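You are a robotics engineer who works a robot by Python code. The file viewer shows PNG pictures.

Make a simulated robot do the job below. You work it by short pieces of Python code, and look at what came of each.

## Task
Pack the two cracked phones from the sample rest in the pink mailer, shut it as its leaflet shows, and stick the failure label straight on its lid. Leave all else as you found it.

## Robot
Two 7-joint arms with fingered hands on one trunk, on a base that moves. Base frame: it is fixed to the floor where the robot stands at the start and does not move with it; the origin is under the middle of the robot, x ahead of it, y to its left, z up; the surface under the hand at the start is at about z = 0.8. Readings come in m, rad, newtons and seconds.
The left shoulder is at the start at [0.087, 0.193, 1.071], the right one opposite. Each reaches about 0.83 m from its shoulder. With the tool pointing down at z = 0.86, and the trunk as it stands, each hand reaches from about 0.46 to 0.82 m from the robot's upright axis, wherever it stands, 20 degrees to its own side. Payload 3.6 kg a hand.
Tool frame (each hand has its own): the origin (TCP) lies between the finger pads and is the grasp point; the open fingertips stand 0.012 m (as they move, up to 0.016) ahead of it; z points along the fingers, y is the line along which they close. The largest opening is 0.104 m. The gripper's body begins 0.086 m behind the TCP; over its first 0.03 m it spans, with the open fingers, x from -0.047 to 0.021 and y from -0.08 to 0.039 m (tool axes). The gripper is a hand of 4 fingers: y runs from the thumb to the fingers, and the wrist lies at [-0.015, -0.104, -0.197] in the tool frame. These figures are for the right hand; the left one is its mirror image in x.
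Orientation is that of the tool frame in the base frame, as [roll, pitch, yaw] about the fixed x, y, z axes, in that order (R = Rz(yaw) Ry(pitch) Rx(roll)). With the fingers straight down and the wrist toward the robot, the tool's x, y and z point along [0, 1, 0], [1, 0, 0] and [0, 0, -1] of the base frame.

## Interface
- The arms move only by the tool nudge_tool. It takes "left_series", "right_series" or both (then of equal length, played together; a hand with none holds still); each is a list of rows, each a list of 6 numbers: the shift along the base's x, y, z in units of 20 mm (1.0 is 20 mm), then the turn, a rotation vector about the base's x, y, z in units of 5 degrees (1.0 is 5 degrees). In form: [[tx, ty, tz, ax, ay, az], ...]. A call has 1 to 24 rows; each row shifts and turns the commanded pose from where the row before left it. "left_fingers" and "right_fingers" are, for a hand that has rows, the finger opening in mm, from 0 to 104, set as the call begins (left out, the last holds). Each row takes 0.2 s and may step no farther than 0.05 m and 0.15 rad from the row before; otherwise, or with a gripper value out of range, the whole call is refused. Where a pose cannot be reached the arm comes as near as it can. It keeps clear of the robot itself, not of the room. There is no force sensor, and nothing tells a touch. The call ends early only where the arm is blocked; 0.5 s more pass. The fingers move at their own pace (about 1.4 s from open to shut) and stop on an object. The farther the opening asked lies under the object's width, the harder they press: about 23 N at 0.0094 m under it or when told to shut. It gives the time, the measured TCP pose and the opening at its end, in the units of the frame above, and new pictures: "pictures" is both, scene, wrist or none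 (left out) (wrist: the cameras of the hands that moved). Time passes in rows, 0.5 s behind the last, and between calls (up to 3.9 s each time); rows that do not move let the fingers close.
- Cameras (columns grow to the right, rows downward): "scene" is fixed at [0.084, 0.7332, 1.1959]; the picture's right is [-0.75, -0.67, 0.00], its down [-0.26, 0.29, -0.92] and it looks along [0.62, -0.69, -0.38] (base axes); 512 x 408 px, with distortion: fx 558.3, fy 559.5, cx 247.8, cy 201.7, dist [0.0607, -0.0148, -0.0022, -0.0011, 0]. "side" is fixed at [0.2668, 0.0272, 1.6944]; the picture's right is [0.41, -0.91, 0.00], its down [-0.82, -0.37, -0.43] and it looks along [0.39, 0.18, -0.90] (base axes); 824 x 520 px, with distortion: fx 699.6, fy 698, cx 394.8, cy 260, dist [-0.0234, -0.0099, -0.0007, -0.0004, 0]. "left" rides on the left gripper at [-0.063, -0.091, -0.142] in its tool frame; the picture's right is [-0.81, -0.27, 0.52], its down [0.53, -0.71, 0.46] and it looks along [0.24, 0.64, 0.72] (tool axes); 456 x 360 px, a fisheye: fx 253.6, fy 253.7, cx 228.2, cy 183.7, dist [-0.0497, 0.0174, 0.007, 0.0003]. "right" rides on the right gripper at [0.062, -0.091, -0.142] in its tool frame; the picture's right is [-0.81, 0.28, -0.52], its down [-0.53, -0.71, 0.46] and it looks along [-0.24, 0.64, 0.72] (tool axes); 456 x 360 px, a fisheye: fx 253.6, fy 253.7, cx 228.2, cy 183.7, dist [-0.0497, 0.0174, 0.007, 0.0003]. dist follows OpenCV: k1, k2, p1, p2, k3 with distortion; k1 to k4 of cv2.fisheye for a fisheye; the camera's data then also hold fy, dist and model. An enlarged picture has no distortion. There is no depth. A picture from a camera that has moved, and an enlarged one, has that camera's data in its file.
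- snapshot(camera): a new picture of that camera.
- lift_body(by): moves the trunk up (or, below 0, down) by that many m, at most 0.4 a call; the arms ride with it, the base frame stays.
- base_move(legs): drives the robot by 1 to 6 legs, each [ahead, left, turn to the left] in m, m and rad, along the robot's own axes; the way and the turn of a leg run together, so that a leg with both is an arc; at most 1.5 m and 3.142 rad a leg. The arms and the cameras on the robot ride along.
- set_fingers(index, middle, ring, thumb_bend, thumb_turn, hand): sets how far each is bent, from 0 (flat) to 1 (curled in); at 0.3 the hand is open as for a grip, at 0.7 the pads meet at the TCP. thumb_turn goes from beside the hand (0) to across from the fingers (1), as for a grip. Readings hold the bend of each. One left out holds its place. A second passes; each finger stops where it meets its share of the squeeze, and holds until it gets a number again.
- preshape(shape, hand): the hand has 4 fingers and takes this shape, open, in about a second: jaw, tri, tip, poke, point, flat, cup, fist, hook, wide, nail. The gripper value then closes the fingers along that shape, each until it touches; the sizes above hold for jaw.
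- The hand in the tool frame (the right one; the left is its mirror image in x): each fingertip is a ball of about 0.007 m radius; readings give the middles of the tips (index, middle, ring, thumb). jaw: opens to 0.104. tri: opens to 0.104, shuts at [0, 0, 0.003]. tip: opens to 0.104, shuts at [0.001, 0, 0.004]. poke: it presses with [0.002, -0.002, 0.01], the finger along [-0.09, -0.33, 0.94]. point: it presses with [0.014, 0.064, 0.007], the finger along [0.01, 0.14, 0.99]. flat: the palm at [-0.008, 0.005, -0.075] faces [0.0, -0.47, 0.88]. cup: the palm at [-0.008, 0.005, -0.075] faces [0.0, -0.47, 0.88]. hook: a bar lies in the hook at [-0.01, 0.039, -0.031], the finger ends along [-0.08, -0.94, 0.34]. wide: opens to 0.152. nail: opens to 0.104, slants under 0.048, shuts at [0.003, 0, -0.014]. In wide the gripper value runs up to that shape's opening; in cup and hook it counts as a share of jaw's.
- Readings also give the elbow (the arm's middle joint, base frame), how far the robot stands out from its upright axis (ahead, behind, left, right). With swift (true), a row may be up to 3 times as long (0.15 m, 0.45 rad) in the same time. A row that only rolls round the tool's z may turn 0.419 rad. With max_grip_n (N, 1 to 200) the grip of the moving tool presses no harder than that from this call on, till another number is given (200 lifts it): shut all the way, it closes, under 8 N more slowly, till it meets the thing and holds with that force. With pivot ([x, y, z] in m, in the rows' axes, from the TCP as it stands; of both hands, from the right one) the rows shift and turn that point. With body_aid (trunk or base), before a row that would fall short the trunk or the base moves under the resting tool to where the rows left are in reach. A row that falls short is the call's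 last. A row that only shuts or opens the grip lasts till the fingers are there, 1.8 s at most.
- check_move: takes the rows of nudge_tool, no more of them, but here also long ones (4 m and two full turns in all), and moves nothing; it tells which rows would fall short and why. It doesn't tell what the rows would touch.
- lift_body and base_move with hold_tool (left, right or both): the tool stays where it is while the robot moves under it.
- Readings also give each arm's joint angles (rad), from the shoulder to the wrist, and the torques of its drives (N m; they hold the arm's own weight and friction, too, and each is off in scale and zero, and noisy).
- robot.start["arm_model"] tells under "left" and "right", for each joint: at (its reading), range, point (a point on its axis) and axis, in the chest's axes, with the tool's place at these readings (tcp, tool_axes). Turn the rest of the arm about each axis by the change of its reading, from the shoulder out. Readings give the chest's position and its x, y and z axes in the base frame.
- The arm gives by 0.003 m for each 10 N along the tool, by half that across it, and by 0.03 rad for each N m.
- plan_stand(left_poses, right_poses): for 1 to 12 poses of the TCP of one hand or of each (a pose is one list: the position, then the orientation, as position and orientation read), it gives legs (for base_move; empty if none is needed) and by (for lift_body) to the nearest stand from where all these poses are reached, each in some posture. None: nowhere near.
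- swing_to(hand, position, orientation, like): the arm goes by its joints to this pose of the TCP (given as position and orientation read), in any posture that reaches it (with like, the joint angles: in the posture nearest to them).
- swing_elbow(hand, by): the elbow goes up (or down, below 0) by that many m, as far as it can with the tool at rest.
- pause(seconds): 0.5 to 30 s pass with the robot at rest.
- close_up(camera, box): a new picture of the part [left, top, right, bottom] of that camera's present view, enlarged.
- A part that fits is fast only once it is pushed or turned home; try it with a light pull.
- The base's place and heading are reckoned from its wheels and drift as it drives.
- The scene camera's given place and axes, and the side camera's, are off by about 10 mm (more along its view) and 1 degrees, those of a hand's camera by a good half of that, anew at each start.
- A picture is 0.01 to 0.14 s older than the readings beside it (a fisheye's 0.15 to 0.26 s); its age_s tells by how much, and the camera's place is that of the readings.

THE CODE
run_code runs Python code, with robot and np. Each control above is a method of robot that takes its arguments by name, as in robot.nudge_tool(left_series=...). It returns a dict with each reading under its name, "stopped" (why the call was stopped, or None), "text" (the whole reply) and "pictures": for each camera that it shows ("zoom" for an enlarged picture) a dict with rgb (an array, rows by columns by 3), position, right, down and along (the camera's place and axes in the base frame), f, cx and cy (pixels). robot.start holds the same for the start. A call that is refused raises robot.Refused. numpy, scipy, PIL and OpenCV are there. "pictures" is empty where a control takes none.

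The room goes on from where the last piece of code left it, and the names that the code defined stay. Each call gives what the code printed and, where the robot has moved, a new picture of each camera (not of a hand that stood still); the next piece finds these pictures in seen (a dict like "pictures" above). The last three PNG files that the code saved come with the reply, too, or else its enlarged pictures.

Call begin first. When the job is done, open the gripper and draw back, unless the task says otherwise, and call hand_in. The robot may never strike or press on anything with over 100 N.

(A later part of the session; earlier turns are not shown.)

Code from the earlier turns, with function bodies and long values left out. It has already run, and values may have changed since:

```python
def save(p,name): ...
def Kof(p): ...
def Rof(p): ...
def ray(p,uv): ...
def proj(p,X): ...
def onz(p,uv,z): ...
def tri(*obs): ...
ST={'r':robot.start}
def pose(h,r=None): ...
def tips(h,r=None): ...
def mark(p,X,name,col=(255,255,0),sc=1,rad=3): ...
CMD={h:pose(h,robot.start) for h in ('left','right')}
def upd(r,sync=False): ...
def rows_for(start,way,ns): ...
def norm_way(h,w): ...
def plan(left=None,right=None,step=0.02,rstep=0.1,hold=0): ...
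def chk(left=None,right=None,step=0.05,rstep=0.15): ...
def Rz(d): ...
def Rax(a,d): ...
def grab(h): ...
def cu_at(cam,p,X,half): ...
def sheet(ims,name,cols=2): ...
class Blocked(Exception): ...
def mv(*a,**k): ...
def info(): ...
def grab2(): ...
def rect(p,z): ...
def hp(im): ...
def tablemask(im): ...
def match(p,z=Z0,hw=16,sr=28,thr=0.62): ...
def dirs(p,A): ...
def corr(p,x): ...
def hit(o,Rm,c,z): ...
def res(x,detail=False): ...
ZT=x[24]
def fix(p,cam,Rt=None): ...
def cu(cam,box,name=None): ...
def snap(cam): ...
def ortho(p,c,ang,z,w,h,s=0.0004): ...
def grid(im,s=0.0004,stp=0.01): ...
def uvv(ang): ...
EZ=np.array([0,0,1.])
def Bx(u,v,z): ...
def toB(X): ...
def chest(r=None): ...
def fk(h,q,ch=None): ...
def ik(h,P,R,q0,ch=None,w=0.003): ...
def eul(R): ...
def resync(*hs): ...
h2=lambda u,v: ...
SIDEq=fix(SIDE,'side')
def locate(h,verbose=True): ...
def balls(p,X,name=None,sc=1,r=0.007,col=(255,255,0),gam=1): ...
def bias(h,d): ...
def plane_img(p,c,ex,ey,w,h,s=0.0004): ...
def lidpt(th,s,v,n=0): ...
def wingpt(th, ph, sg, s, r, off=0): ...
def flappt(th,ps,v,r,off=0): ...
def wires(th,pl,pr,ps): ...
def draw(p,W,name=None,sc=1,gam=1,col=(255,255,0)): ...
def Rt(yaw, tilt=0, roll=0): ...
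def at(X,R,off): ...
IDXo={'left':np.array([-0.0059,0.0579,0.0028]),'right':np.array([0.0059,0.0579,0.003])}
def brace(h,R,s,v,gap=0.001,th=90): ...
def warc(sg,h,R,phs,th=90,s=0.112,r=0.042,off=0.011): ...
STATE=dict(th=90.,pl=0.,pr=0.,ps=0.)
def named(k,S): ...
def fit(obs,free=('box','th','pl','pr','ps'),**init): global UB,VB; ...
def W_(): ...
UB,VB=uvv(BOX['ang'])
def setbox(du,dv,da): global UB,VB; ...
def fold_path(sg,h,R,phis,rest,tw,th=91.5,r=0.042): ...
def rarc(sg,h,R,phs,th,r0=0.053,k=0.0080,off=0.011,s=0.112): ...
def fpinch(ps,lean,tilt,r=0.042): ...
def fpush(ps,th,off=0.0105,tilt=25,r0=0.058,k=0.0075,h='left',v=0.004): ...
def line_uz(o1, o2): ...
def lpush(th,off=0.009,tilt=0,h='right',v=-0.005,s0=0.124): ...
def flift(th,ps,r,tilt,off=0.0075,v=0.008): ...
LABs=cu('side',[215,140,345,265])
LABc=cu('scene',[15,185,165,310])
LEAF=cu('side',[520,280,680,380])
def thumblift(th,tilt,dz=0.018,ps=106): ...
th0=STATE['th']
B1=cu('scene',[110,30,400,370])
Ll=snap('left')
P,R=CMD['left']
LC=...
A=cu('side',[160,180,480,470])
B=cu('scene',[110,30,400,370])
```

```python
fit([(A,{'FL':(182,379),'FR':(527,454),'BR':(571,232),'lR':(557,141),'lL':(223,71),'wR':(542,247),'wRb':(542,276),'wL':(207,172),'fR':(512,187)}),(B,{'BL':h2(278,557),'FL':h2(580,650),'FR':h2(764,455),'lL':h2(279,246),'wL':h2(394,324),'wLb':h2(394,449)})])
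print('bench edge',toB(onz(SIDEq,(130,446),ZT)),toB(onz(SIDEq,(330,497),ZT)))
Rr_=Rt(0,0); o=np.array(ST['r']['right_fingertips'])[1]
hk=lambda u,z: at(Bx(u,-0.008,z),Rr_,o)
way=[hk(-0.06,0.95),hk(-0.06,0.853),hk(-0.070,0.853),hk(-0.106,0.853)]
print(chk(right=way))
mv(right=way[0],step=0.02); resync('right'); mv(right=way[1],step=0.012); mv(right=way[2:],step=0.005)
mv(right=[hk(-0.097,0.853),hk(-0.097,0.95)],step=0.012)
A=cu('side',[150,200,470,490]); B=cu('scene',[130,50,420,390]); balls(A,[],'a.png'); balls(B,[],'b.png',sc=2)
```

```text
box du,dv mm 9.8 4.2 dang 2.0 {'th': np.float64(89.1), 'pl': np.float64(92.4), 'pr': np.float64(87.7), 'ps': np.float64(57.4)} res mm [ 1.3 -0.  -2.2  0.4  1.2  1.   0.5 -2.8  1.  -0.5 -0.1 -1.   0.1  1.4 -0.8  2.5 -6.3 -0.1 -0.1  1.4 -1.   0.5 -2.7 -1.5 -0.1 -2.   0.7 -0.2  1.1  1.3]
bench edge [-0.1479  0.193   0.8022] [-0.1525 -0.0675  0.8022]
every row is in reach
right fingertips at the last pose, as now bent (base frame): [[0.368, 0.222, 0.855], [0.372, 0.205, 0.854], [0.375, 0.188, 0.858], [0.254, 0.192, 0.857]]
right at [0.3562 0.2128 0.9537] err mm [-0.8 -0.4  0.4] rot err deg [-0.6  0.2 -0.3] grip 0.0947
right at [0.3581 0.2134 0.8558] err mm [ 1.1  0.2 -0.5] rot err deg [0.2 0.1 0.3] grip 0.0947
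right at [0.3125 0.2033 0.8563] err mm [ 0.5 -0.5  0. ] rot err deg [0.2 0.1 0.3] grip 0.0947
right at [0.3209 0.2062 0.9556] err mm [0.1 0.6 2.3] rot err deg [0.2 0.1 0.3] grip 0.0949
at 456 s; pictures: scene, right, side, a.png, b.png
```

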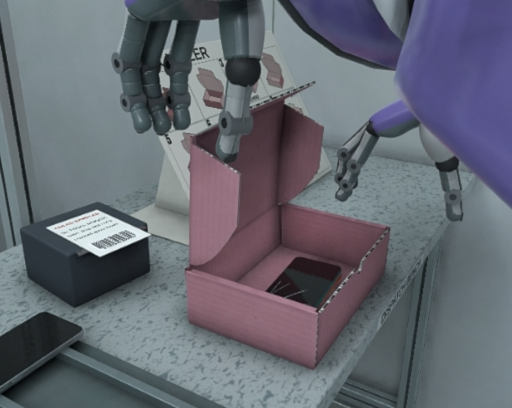

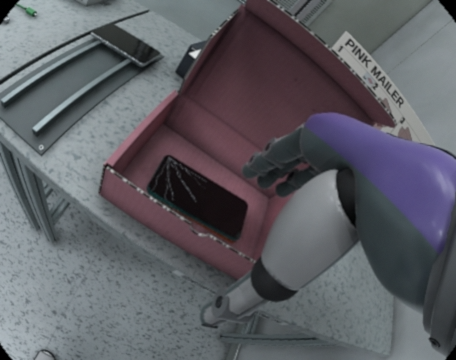

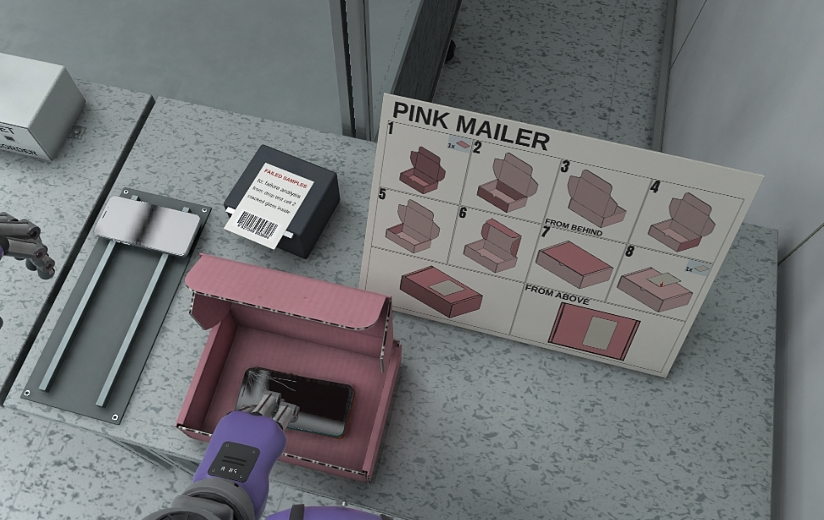

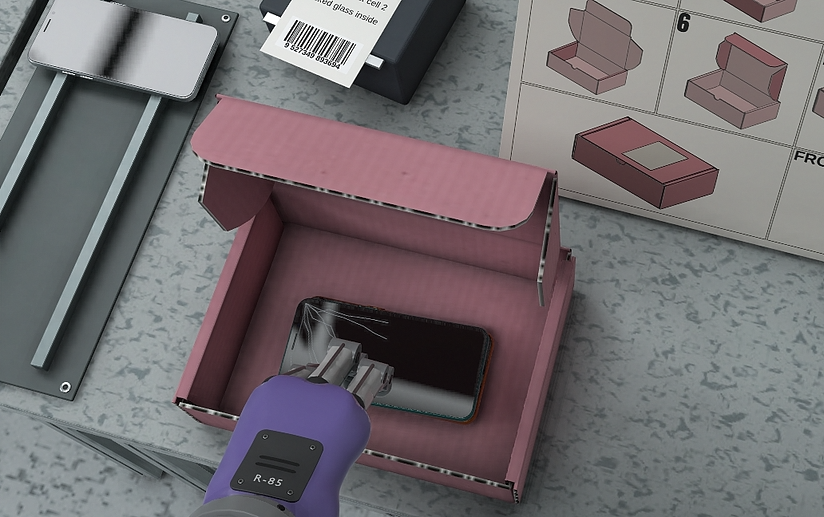

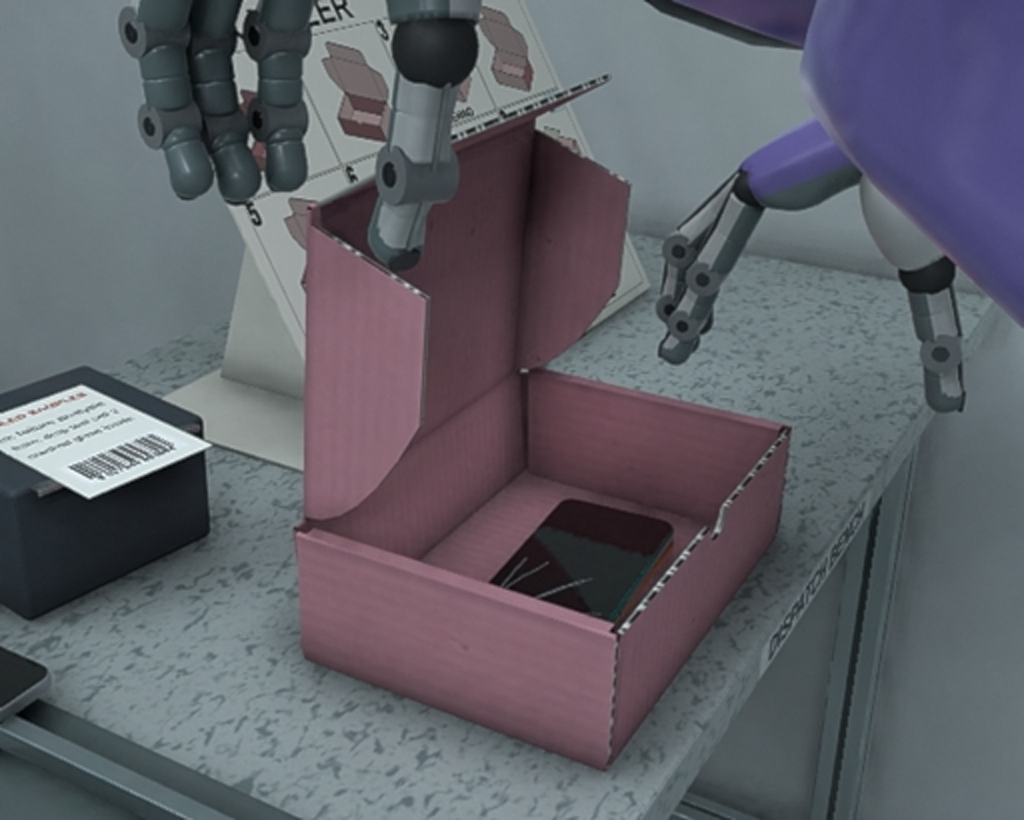

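```python
fit([(A,{'FL':(175,403),'FR':(526,484),'BR':(576,254),'lR':(557,172),'lL':(217,96),'wR':(541,280),'wRb':(542,307),'wL':(202,203)}),(B,{'BL':h2(296,531),'FL':h2(614,632),'FR':h2(791,429),'lL':h2(308,208),'wL':h2(428,296),'wLb':h2(423,425),'wR':h2(629,183)})],free=('box','th','pl','pr'))
def stop_pose(lean,gap=0.002,z=0.852,v=0.0):
    R=Rax(VB,-lean)@Rt(-90,0)
    u=0.082+0.009+gap+(0.871-z)*np.tan(np.radians(lean))
    return at(Bx(u,v,z),R,IDXo['left'])
for lean in (0,10,20):
    sp=stop_pose(lean); print(lean,np.round(toB(sp[0]+np.array([[-0.0059,0.0579,0.0028],[0.028,0.059,0],[0,-0.0586,0.002],[0.015,-0.104,-0.197],[-0.063,-0.091,-0.142]])@sp[1].T),3).tolist())
    print(chk(left=[(Bx(0.0,0.2,1.02),Rt(-60,0)),(sp[0]+EZ*0.08,sp[1]),sp]))
print(chk(right=[(Bx(-0.06,-0.005,1.10),Rt(0,0)),(lpush(90,off=0.022)[0]+EZ*0.09,Rt(0,0)),lpush(90,off=0.022),lpush(60),lpush(30),lpush(0)]))
```

```text
box du,dv mm -31.9 5.0 dang 1.1 {'th': np.float64(88.3), 'pl': np.float64(93.9), 'pr': np.float64(87.4), 'ps': np.float64(57.4)} res mm [ 1.1 -2.1 -3.3  0.2  0.1  0.2  0.2 -1.8  0.7 -0.9 -0.5  0.2  0.1  0.3 -0.9 -0.1  0.5  1.5 -0.3  1.  -3.3 -3.   0.4  0.3  1.5 -0.4  1.9  0.6  0.4 -1.2]
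0 [[0.093, 0.0, 0.852], [0.127, -0.001, 0.855], [0.099, 0.117, 0.853], [0.114, 0.162, 1.052], [0.036, 0.149, 0.997]]
left hand would fall short: row 11 (row 11: the arm is stretched; short by 0.039 m and 0.0 rad; the last pose is in reach with the trunk moved by -0.05 m; with body_aid the robot looks for a place from which the rows are in reach)
left fingertips at the last pose, as now bent (base frame): [[0.52, 0.271, 0.85], [0.537, 0.275, 0.85], [0.552, 0.278, 0.853], [0.514, 0.336, 0.851]]
10 [[0.096, 0.0, 0.852], [0.129, -0.001, 0.861], [0.102, 0.117, 0.854], [0.082, 0.162, 1.052], [0.015, 0.149, 0.985]]
every row is in reach
left fingertips at the last pose, as now bent (base frame): [[0.523, 0.272, 0.85], [0.54, 0.275, 0.853], [0.555, 0.278, 0.858], [0.517, 0.337, 0.851]]
20 [[0.1, -0.0, 0.852], [0.131, -0.001, 0.866], [0.105, 0.116, 0.855], [0.051, 0.162, 1.047], [-0.003, 0.149, 0.969]]
every row is in reach
left fingertips at the last pose, as now bent (base frame): [[0.527, 0.272, 0.85], [0.543, 0.276, 0.856], [0.556, 0.278, 0.864], [0.52, 0.337, 0.852]]
every row is in reach
right fingertips at the last pose, as now bent (base frame): [[0.387, 0.231, 0.882], [0.392, 0.215, 0.881], [0.394, 0.198, 0.884], [0.273, 0.202, 0.883]]
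at 459 s; pictures: scene, side
```

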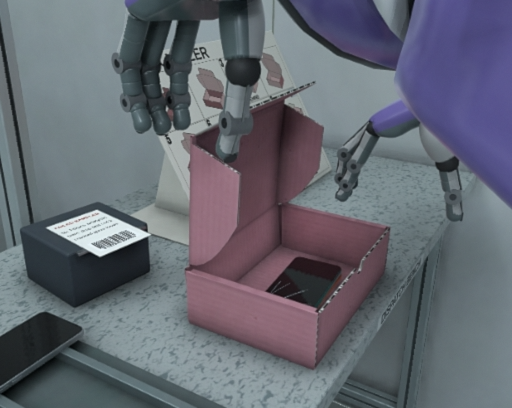

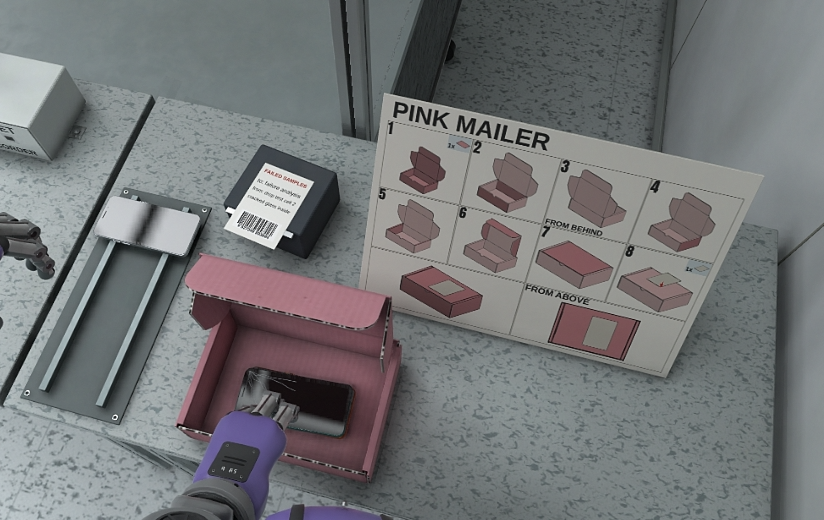

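```python
VG=0.010
p0=lpush(88.3,off=0.019,v=VG)
mv(right=[(Bx(-0.10,0.0,1.10),Rt(0,0)),(p0[0]+EZ*0.09,p0[1])],step=0.02)
mv(right=p0,step=0.012)
mv(right=[lpush(t,v=VG,s0=0.124-(88-t)*0.00015) for t in list(range(87,34,-5))+[32]],step=0.008)
B=cu('scene',[140,120,420,390]); draw(B,wires(32,93,88,58),'a.png',sc=2); print(toB(tips('right')))
```

```text
right at [0.4633 0.2521 1.1009] err mm [-0.9 -3.1  0.5] rot err deg [0.2 0.  0.2] grip 0.0949
right at [0.4633 0.2565 1.0107] err mm [-0.9  1.3  0.3] rot err deg [ 0.4 -0.2  0.2] grip 0.0949
right at [0.3531 0.2329 0.9475] err mm [-1.4 -1.2  2.7] rot err deg [ 0.4 -0.2  0.2] grip 0.0935
[[-0.0302  0.0248  0.9429]
 [-0.0197  0.0101  0.9434]
 [-0.0195 -0.0085  0.9473]
 [-0.1382  0.0189  0.9458]]
at 472 s; pictures: scene, right, side, a.png
```

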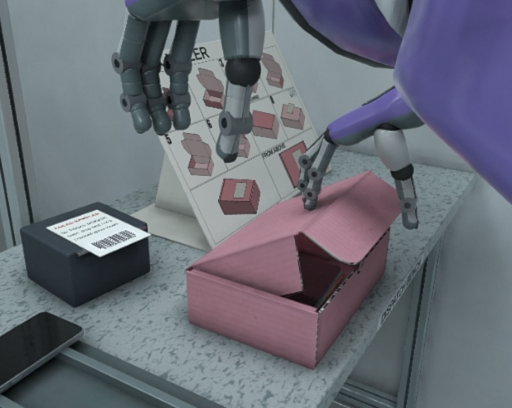

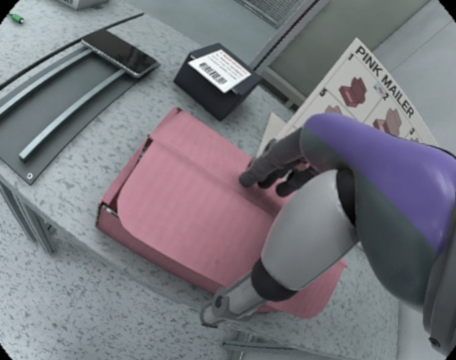

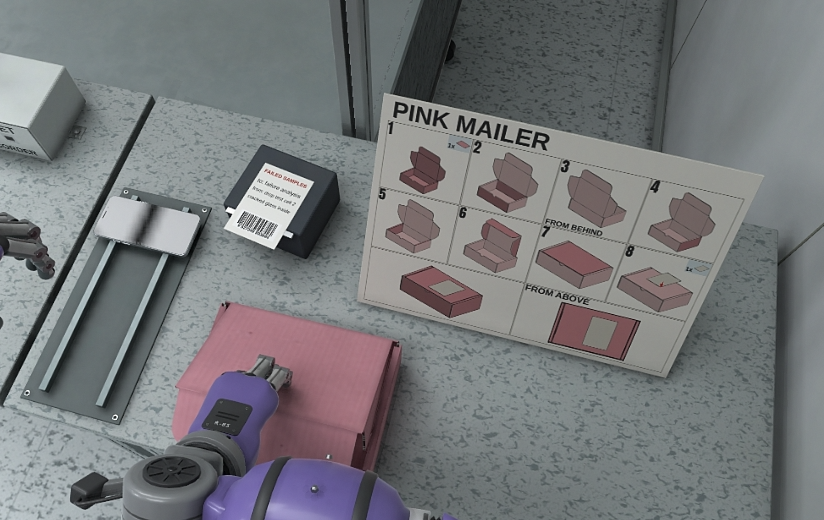

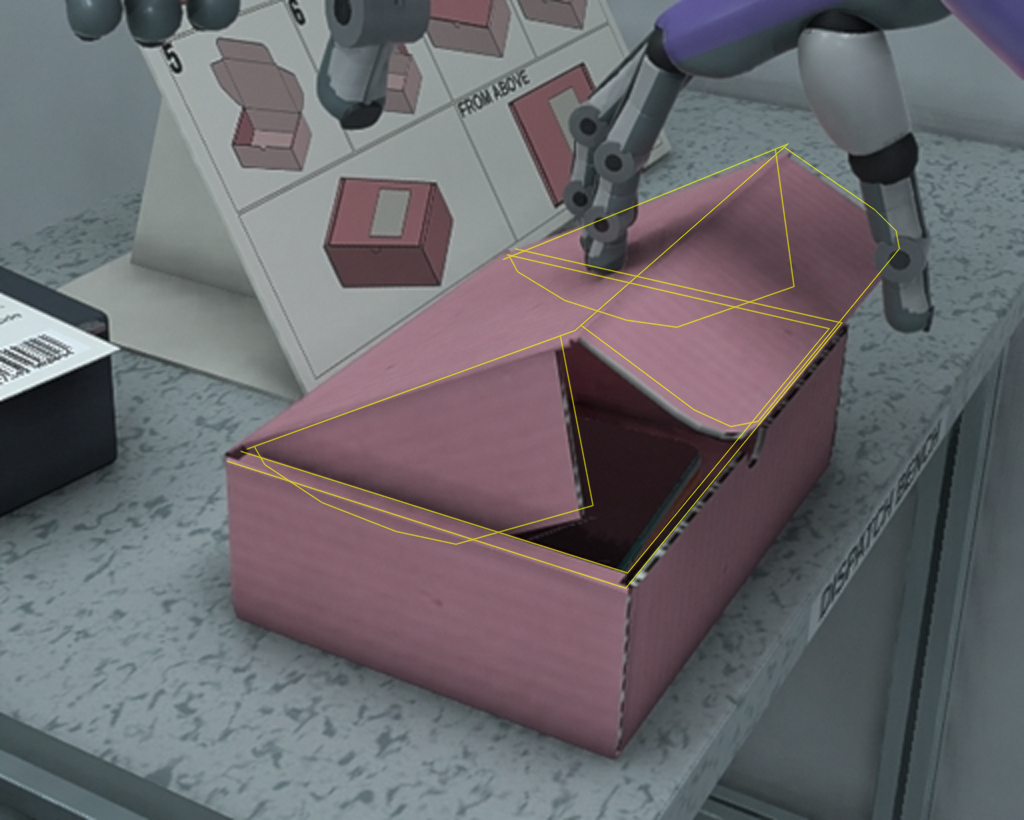

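```python
mv(left=(Bx(0.03,0.2,1.02),Rt(-60,0)),lf=84,step=0.02); resync('left')
def stop_pose(lean,gap=0.002,z=0.852,v=-0.008):
    R=Rax(VB,-lean)@Rt(-90,0)
    u=0.082+0.009+gap+(0.871-z)*np.tan(np.radians(lean))
    return at(Bx(u,v,z),R,np.array(ST['r']['left_fingertips'])[0])
sp=stop_pose(15,gap=0.007)
print(chk(left=[(sp[0]+EZ*0.08,sp[1]),sp]))
mv(left=(sp[0]+EZ*0.07,sp[1]),step=0.015)
mv(left=sp,step=0.01); print(toB(tips('left'))); info()
A=cu('side',[190,220,390,380],'a.png'); B=cu('scene',[120,170,300,330],'b.png')
```

```text
left at [0.4251 0.4294 1.0188] err mm [-0.9 -1.1 -1.2] rot err deg [ 0.  -0.2 -0.2] grip 0.0839
every row is in reach
left fingertips at the last pose, as now bent (base frame): [[0.537, 0.241, 0.852], [0.554, 0.244, 0.856], [0.568, 0.247, 0.863], [0.524, 0.339, 0.854]]
left at [0.533  0.2902 0.9266] err mm [ 0.7  1.1 -0.3] rot err deg [-0.3 -0.2  0.3] grip 0.0839
left at [0.534  0.2894 0.8566] err mm [ 1.7  0.3 -0.3] rot err deg [-0.3 -0.1  0.3] grip 0.0839
[[ 0.1051 -0.0081  0.852 ]
 [ 0.1215 -0.0082  0.8557]
 [ 0.1371 -0.008   0.8625]
 [ 0.1096  0.0912  0.8535]]
left_elbow [0.1976, 0.4437, 1.0707]
right_elbow [0.2946, -0.0884, 1.1523]
stands out [0.697, 0.26, 0.32, 0.354]
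robot x, y, heading [-0.1121, 0.1428, 0.173]
chest position [-0.0631, 0.1503, 1.1928]
left_joint angles [1.606, 0.243, -1.037, 0.819, 1.506, -1.086, -1.309]
right_joint angles [1.934, 0.436, -1.602, 2.075, -2.34, 1.581, -1.513]
at 482 s; pictures: scene, left, side, a.png, b.png
```

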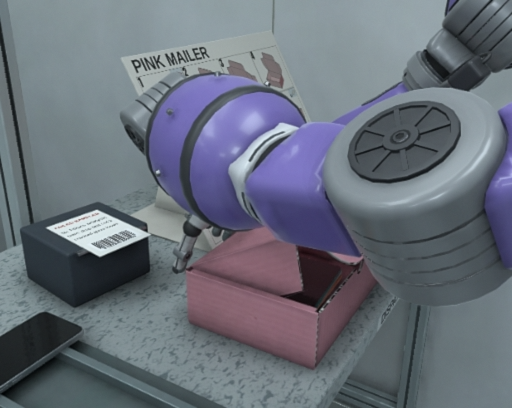

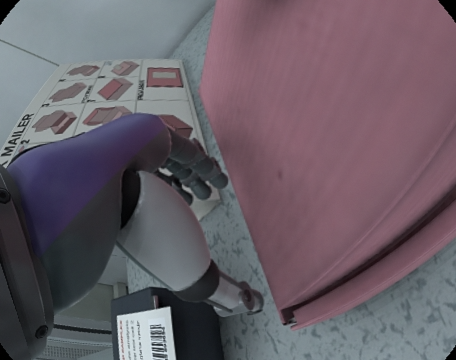

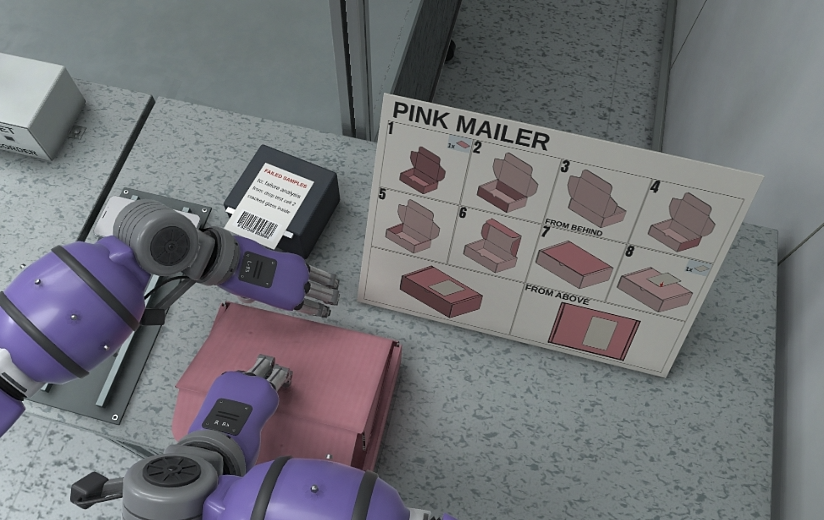

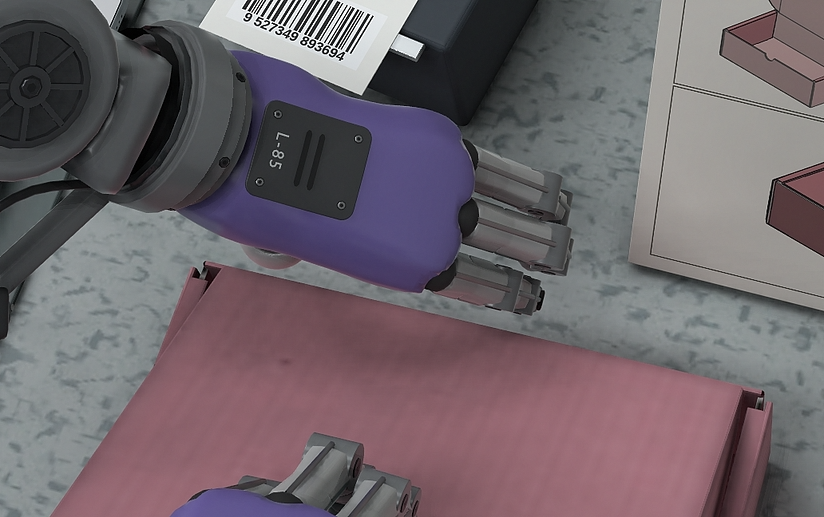

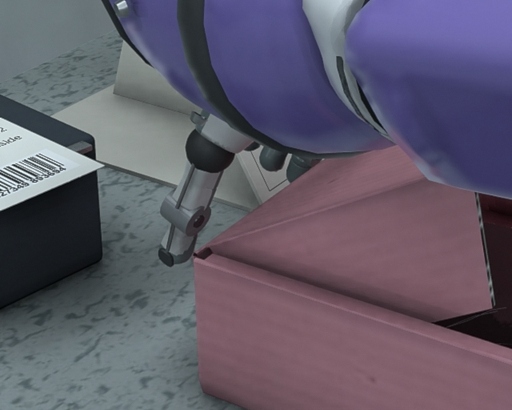

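```python
o=np.array(ST['r']['left_fingertips'])[0]; X=sp[0]+sp[1]@o
R=Rz(2.5)@sp[1]; mv(left=at(X-UB*0.008-EZ*0.004,R,o),step=0.004); print(toB(tips('left')))
# tucking hand: thumb on the flap, fingertips on the lid
P,R=CMD['right']
mv(right=(P-UB*0.018+EZ*0.010,R),rf=62,step=0.004,hold=1)
F=np.array(ST['r']['right_fingertips']); print(F,toB(tips('right')))
def tuck(th,ps,r,off=0.008,v=0.02):
    T=flappt(th,ps,v,r,off); best=None
    n=lidpt(th,0,0,0)-lidpt(th,0,0,1)
    for tilt in np.arange(-25,50,0.25):
        R=Rt(0,tilt); P=T-R@F[3]; d=(((P+F[:3]@R.T)-lidpt(th,0,0))@n).min()-0.0085
        if best is None or abs(d)<best[0]: best=(abs(d),tilt,P,R)
    return best[2],best[3]
for a_ in ((31,58,0.044),(31,75,0.042),(30,90,0.04),(29,104,0.038),(21,104,0.038)):
    P,R=tuck(*a_); print(a_,toB(P),np.round(np.degrees(np.arcsin(R[2,1])),1),toB(P+R@F[1]))
```

```text
left at [0.5236 0.288  0.8528] err mm [ 1.3  0.6 -0.1] rot err deg [-0.1 -0.   0.1] grip 0.0839
[[ 0.0965 -0.0076  0.848 ]
 [ 0.1129 -0.0071  0.8517]
 [ 0.1285 -0.0063  0.8586]
 [ 0.0983  0.092   0.8502]]
right at [0.3354 0.2315 0.957 ] err mm [-1.4  0.8  2.2] rot err deg [ 0.4 -0.2  0.2] grip 0.0627
[[ 0.0061  0.0378  0.0044]
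 [-0.0107  0.0381  0.0039]
 [-0.0285  0.0392  0.0003]
 [ 0.0001 -0.0383  0.0029]] [[-0.0587  0.0278  0.9528]
 [-0.0583  0.011   0.9532]
 [-0.0572 -0.0068  0.9567]
 [-0.1347  0.0216  0.9539]]
(31, 58, 0.044) [-0.0586  0.0199  0.9421] 3.3 [-0.0204  0.0092  0.9403]
(31, 75, 0.042) [-0.0521  0.0199  0.9348] 8.3 [-0.0139  0.0092  0.9364]
(30, 90, 0.04) [-0.0451  0.0199  0.9269] 10.8 [-0.0069  0.0092  0.9301]
(29, 104, 0.038) [-0.037   0.0199  0.9203] 10.5 [0.0012 0.0092 0.9235]
(21, 104, 0.038) [-0.0429  0.0199  0.9037] 18.5 [-0.0055  0.0092  0.9121]
at 487 s; pictures: scene, right, left, side
```

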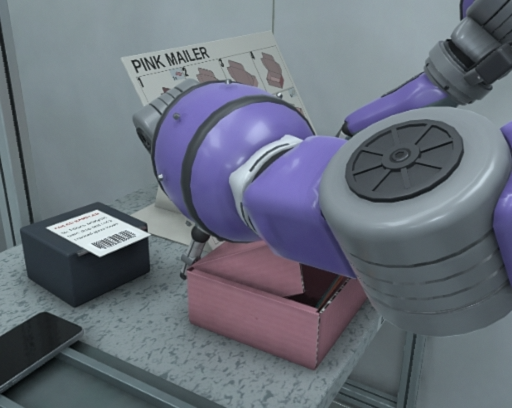

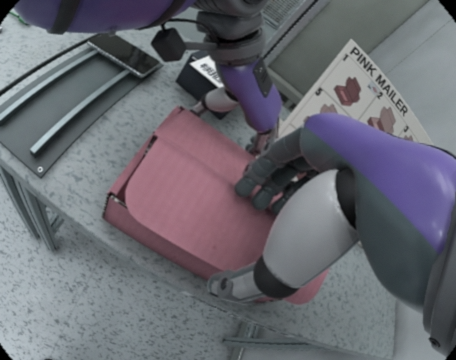

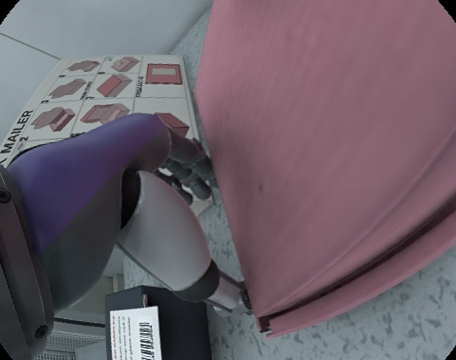

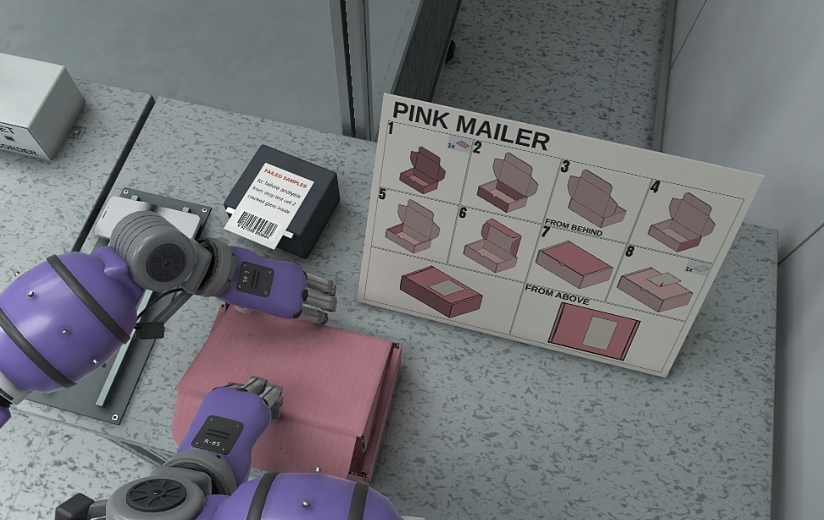

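```python
bias('right',[-1,0,2])
P,R=CMD['right']
t44=tuck(45,58,0.046,off=0.016)
way=[(P+EZ*0.04,R),(t44[0]+EZ*0.012,t44[1]),tuck(40,58,0.046),tuck(35,60,0.046),tuck(33,66,0.045),tuck(32,73,0.044),tuck(32,80,0.043)]
print(chk(right=way))
mv(right=way,step=0.005)
B=cu('scene',[220,220,400,380]); Rr=snap('right'); draw(B,wires(32,93,88,80),'a.png',sc=2); draw(Rr,wires(32,93,88,80),'b.png',sc=2)
```

```text
every row is in reach
right fingertips at the last pose, as now bent (base frame): [[0.419, 0.251, 0.936], [0.421, 0.234, 0.936], [0.426, 0.218, 0.94], [0.345, 0.23, 0.924]]
right at [0.3814 0.2388 0.9348] err mm [-0.   0.2 -0.1] rot err deg [ 0.4 -0.   0.4] grip 0.0615
at 495 s; pictures: scene, right, side, a.png, b.png
```

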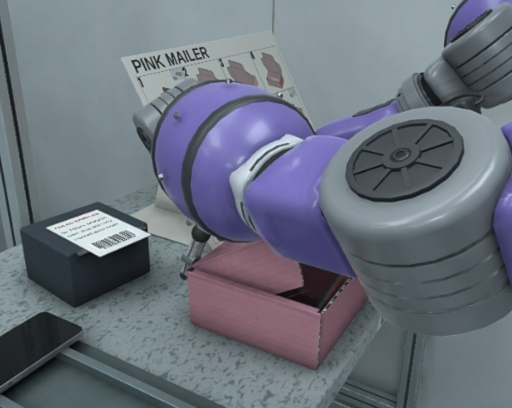

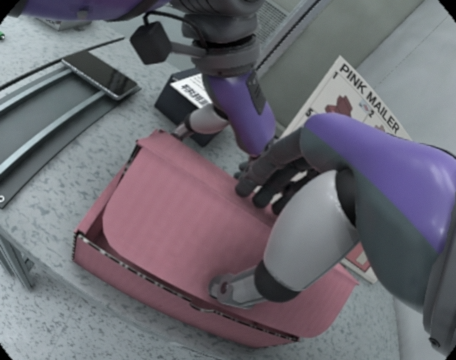

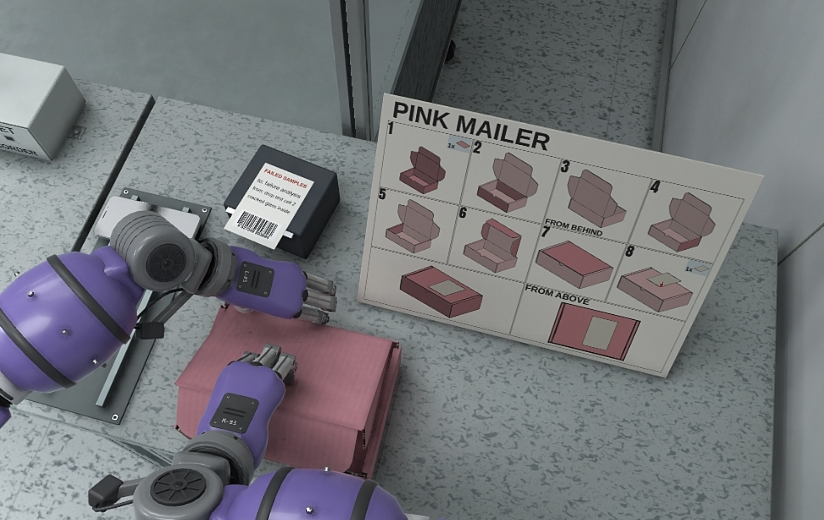

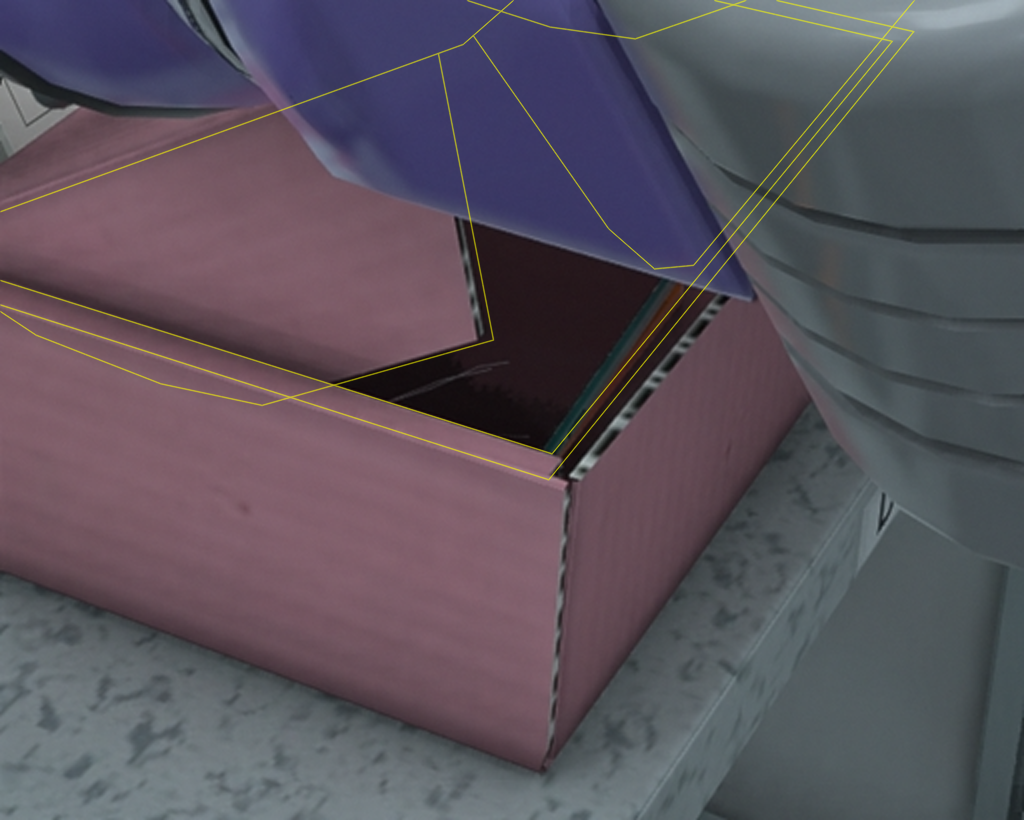

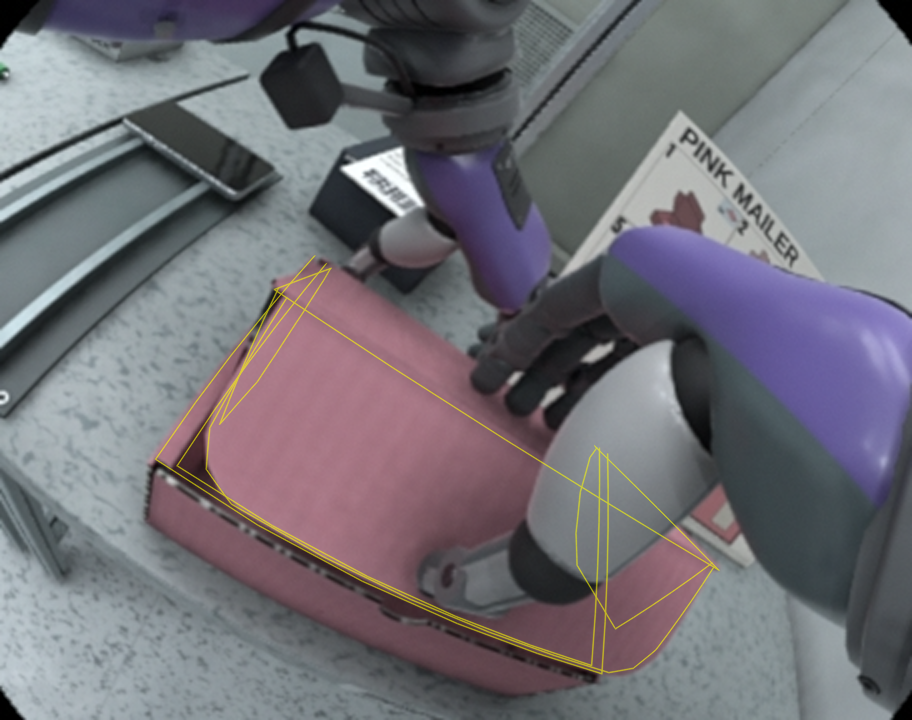

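```python
setbox(-33.5,5,1.1)
mv(right=[tuck(31.5,87,0.042),tuck(31,94,0.041),tuck(30,100,0.040),tuck(29,105,0.040),tuck(26,105,0.040)],step=0.004)
B=cu('scene',[250,250,390,380]); Rr=cu('right',[60,150,240,330]); draw(B,wires(26,93,88,105),'a.png',sc=2); draw(Rr,wires(26,93,88,105),'b.png',sc=2)
A=cu('side',[320,390,420,490],'c.png')
```

```text
right at [0.3889 0.24   0.9113] err mm [-1.  -0.2 -1.9] rot err deg [ 0.6 -0.3  0.6] grip 0.0631
at 498 s; pictures: scene, right, side, a.png, b.png, c.png
```

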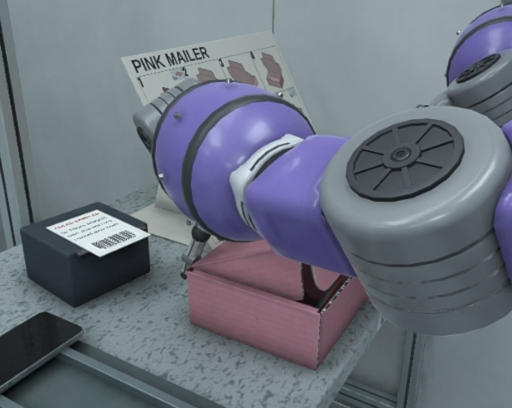

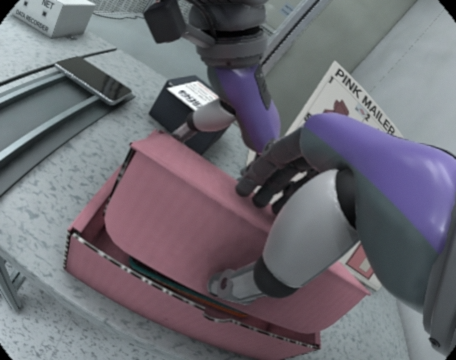

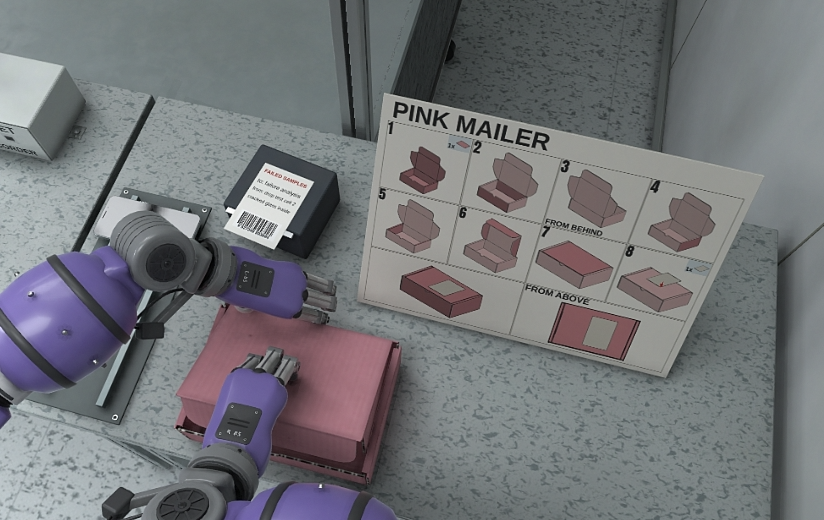

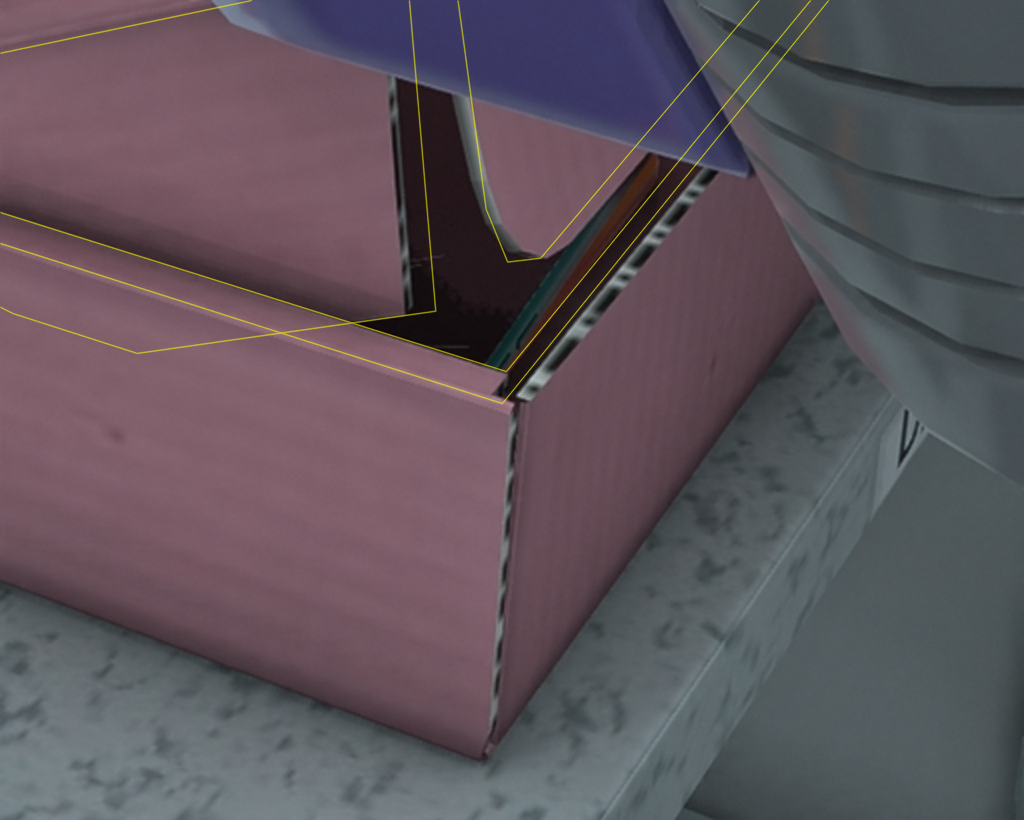

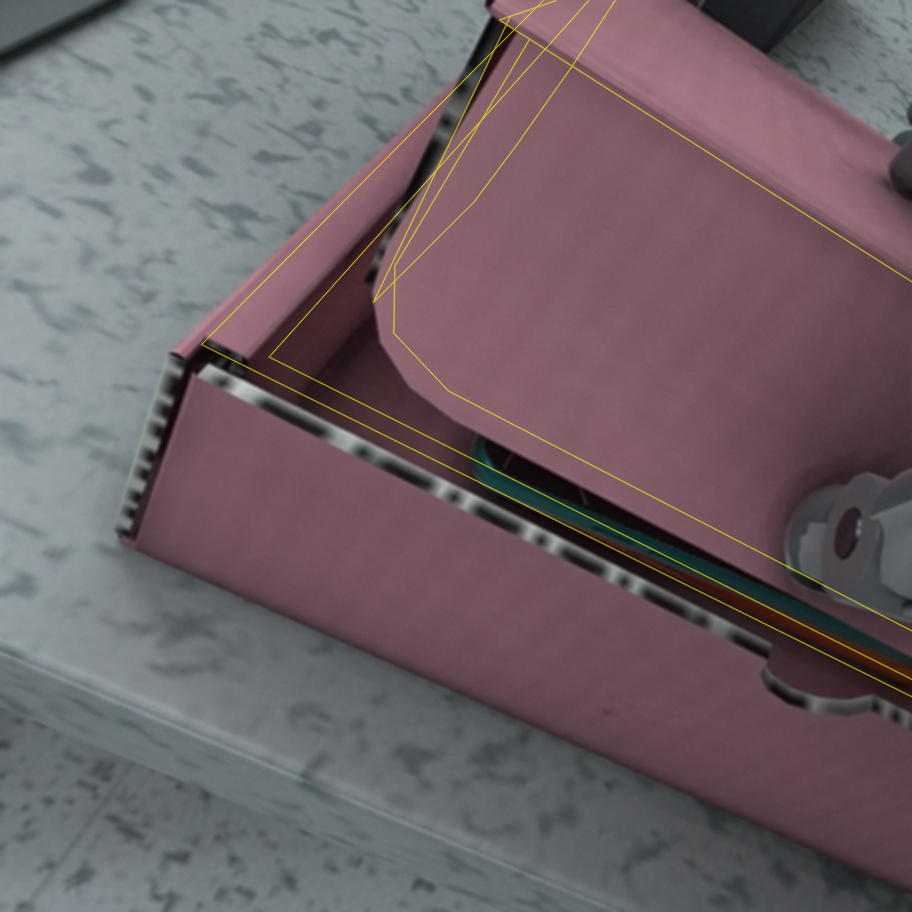

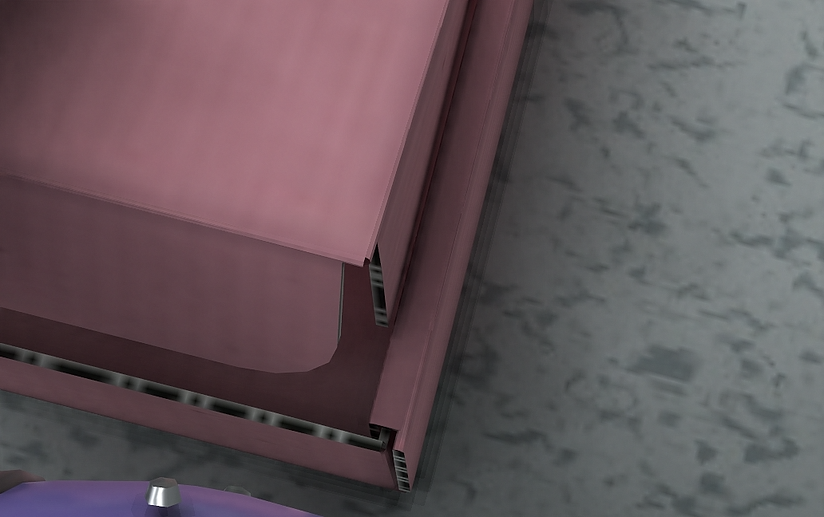

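```python
mv(right=[tuck(23,105,0.039),tuck(20,105,0.037),tuck(18,103,0.033)],step=0.003)
B0=cu('scene',[250,250,390,380]); print(toB(tips('right')))
P,R=CMD['right']; Xf=P+R@F[1]
R2=Rt(0,2)
mv(right=at(Xf,R2,F[1]),step=0.004,rstep=0.05); print(toB(tips('right')))
B=cu('scene',[250,250,390,380]); sheet([B0['rgb'],B['rgb']],'a.png'); Rr=cu('right',[60,120,280,340]); balls(Rr,[],'b.png',sc=2)
```

```text
right at [0.3856 0.239  0.8988] err mm [-0.6 -0.5 -0.9] rot err deg [ 0.4 -0.4  0.4] grip 0.0616
[[-0.0078  0.025   0.9067]
 [-0.0065  0.0086  0.9062]
 [-0.0129 -0.0081  0.9083]
 [-0.0822  0.0193  0.8839]]
right at [0.3865 0.2387 0.9092] err mm [ 0.9 -0.7 -0.5] rot err deg [ 0.7 -0.1  0.3] grip 0.0608
[[-0.0053  0.0251  0.9068]
 [-0.005   0.0081  0.9064]
 [-0.0034 -0.0084  0.9107]
 [-0.0828  0.019   0.9042]]
at 501 s; pictures: scene, right, side, a.png, b.png
```

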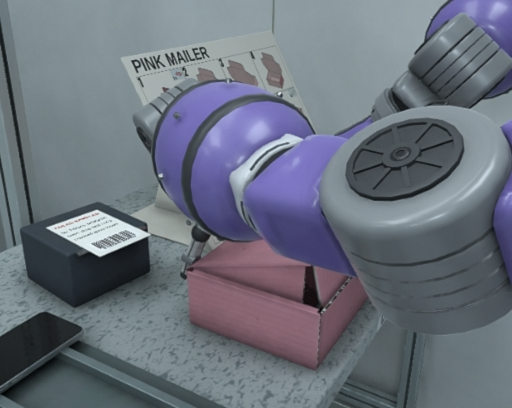

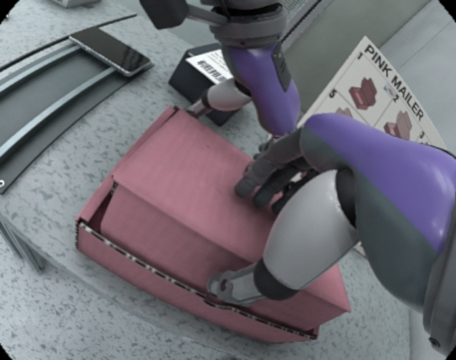

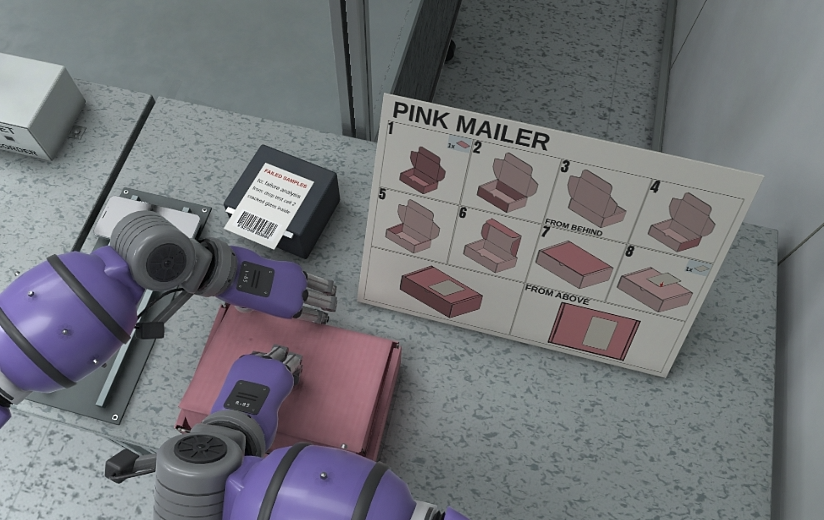

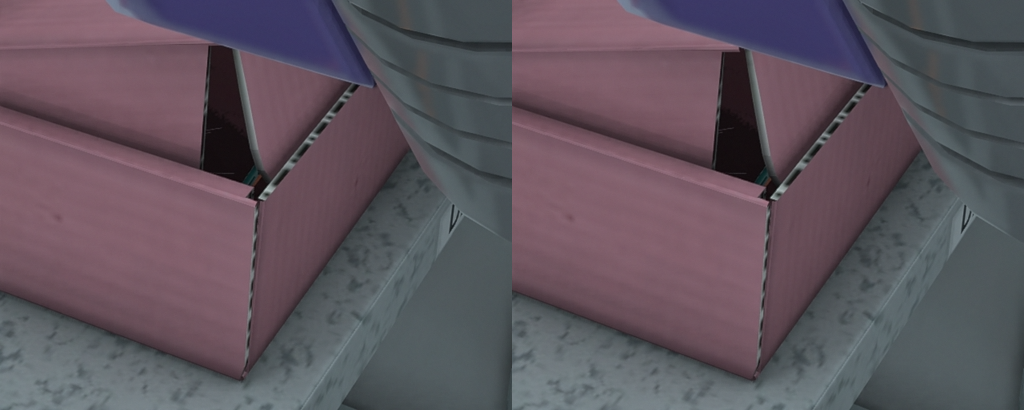

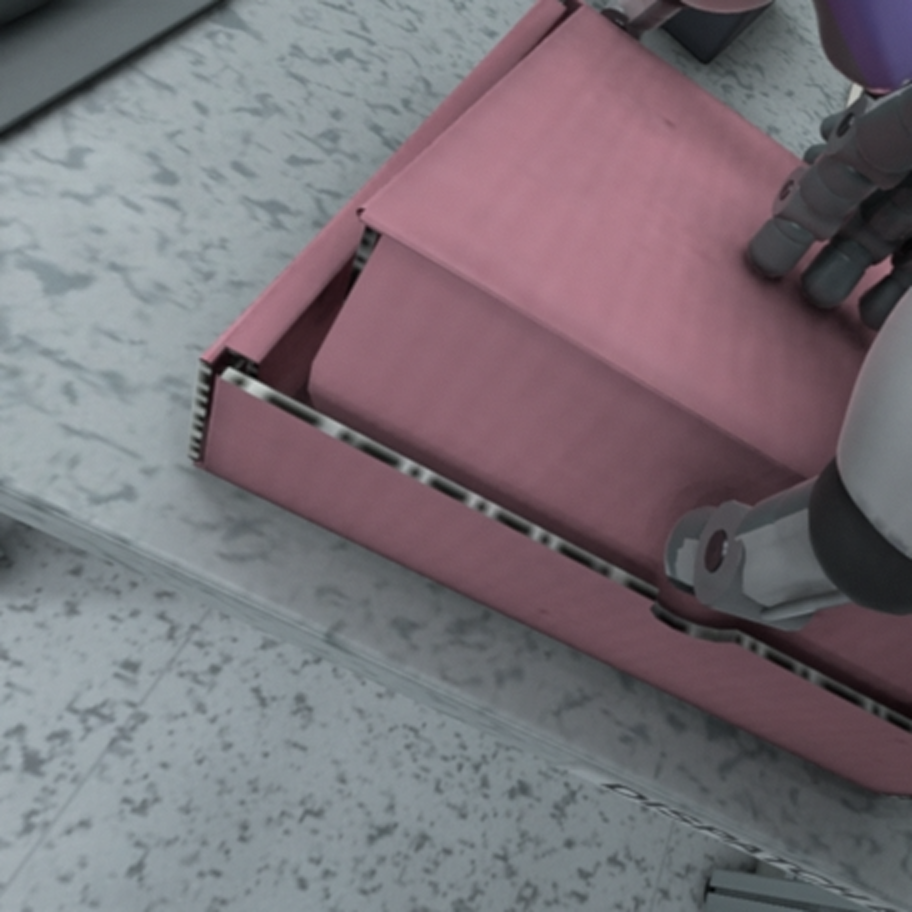

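```python
info()
print([toB(t) for t in tips('right')])
p=cu('side',[300,200,620,480],'a.png')
p2=snap('right')
p3=snap('scene')
```

```text
left_elbow [0.1867, 0.4602, 1.0597]
right_elbow [0.2913, -0.087, 1.1357]
stands out [0.689, 0.26, 0.338, 0.354]
robot x, y, heading [-0.1121, 0.1427, 0.173]
chest position [-0.0627, 0.1513, 1.1924]
left_joint angles [1.587, 0.302, -1.089, 0.942, 1.497, -1.037, -1.196]
right_joint angles [1.892, 0.428, -1.679, 1.955, -2.449, 1.452, -1.532]
[array([-0.0053,  0.0251,  0.9068]), array([-0.005 ,  0.0081,  0.9064]), array([-0.0034, -0.0084,  0.9107]), array([-0.0828,  0.019 ,  0.9042])]
at 501 s; pictures: a.png
```

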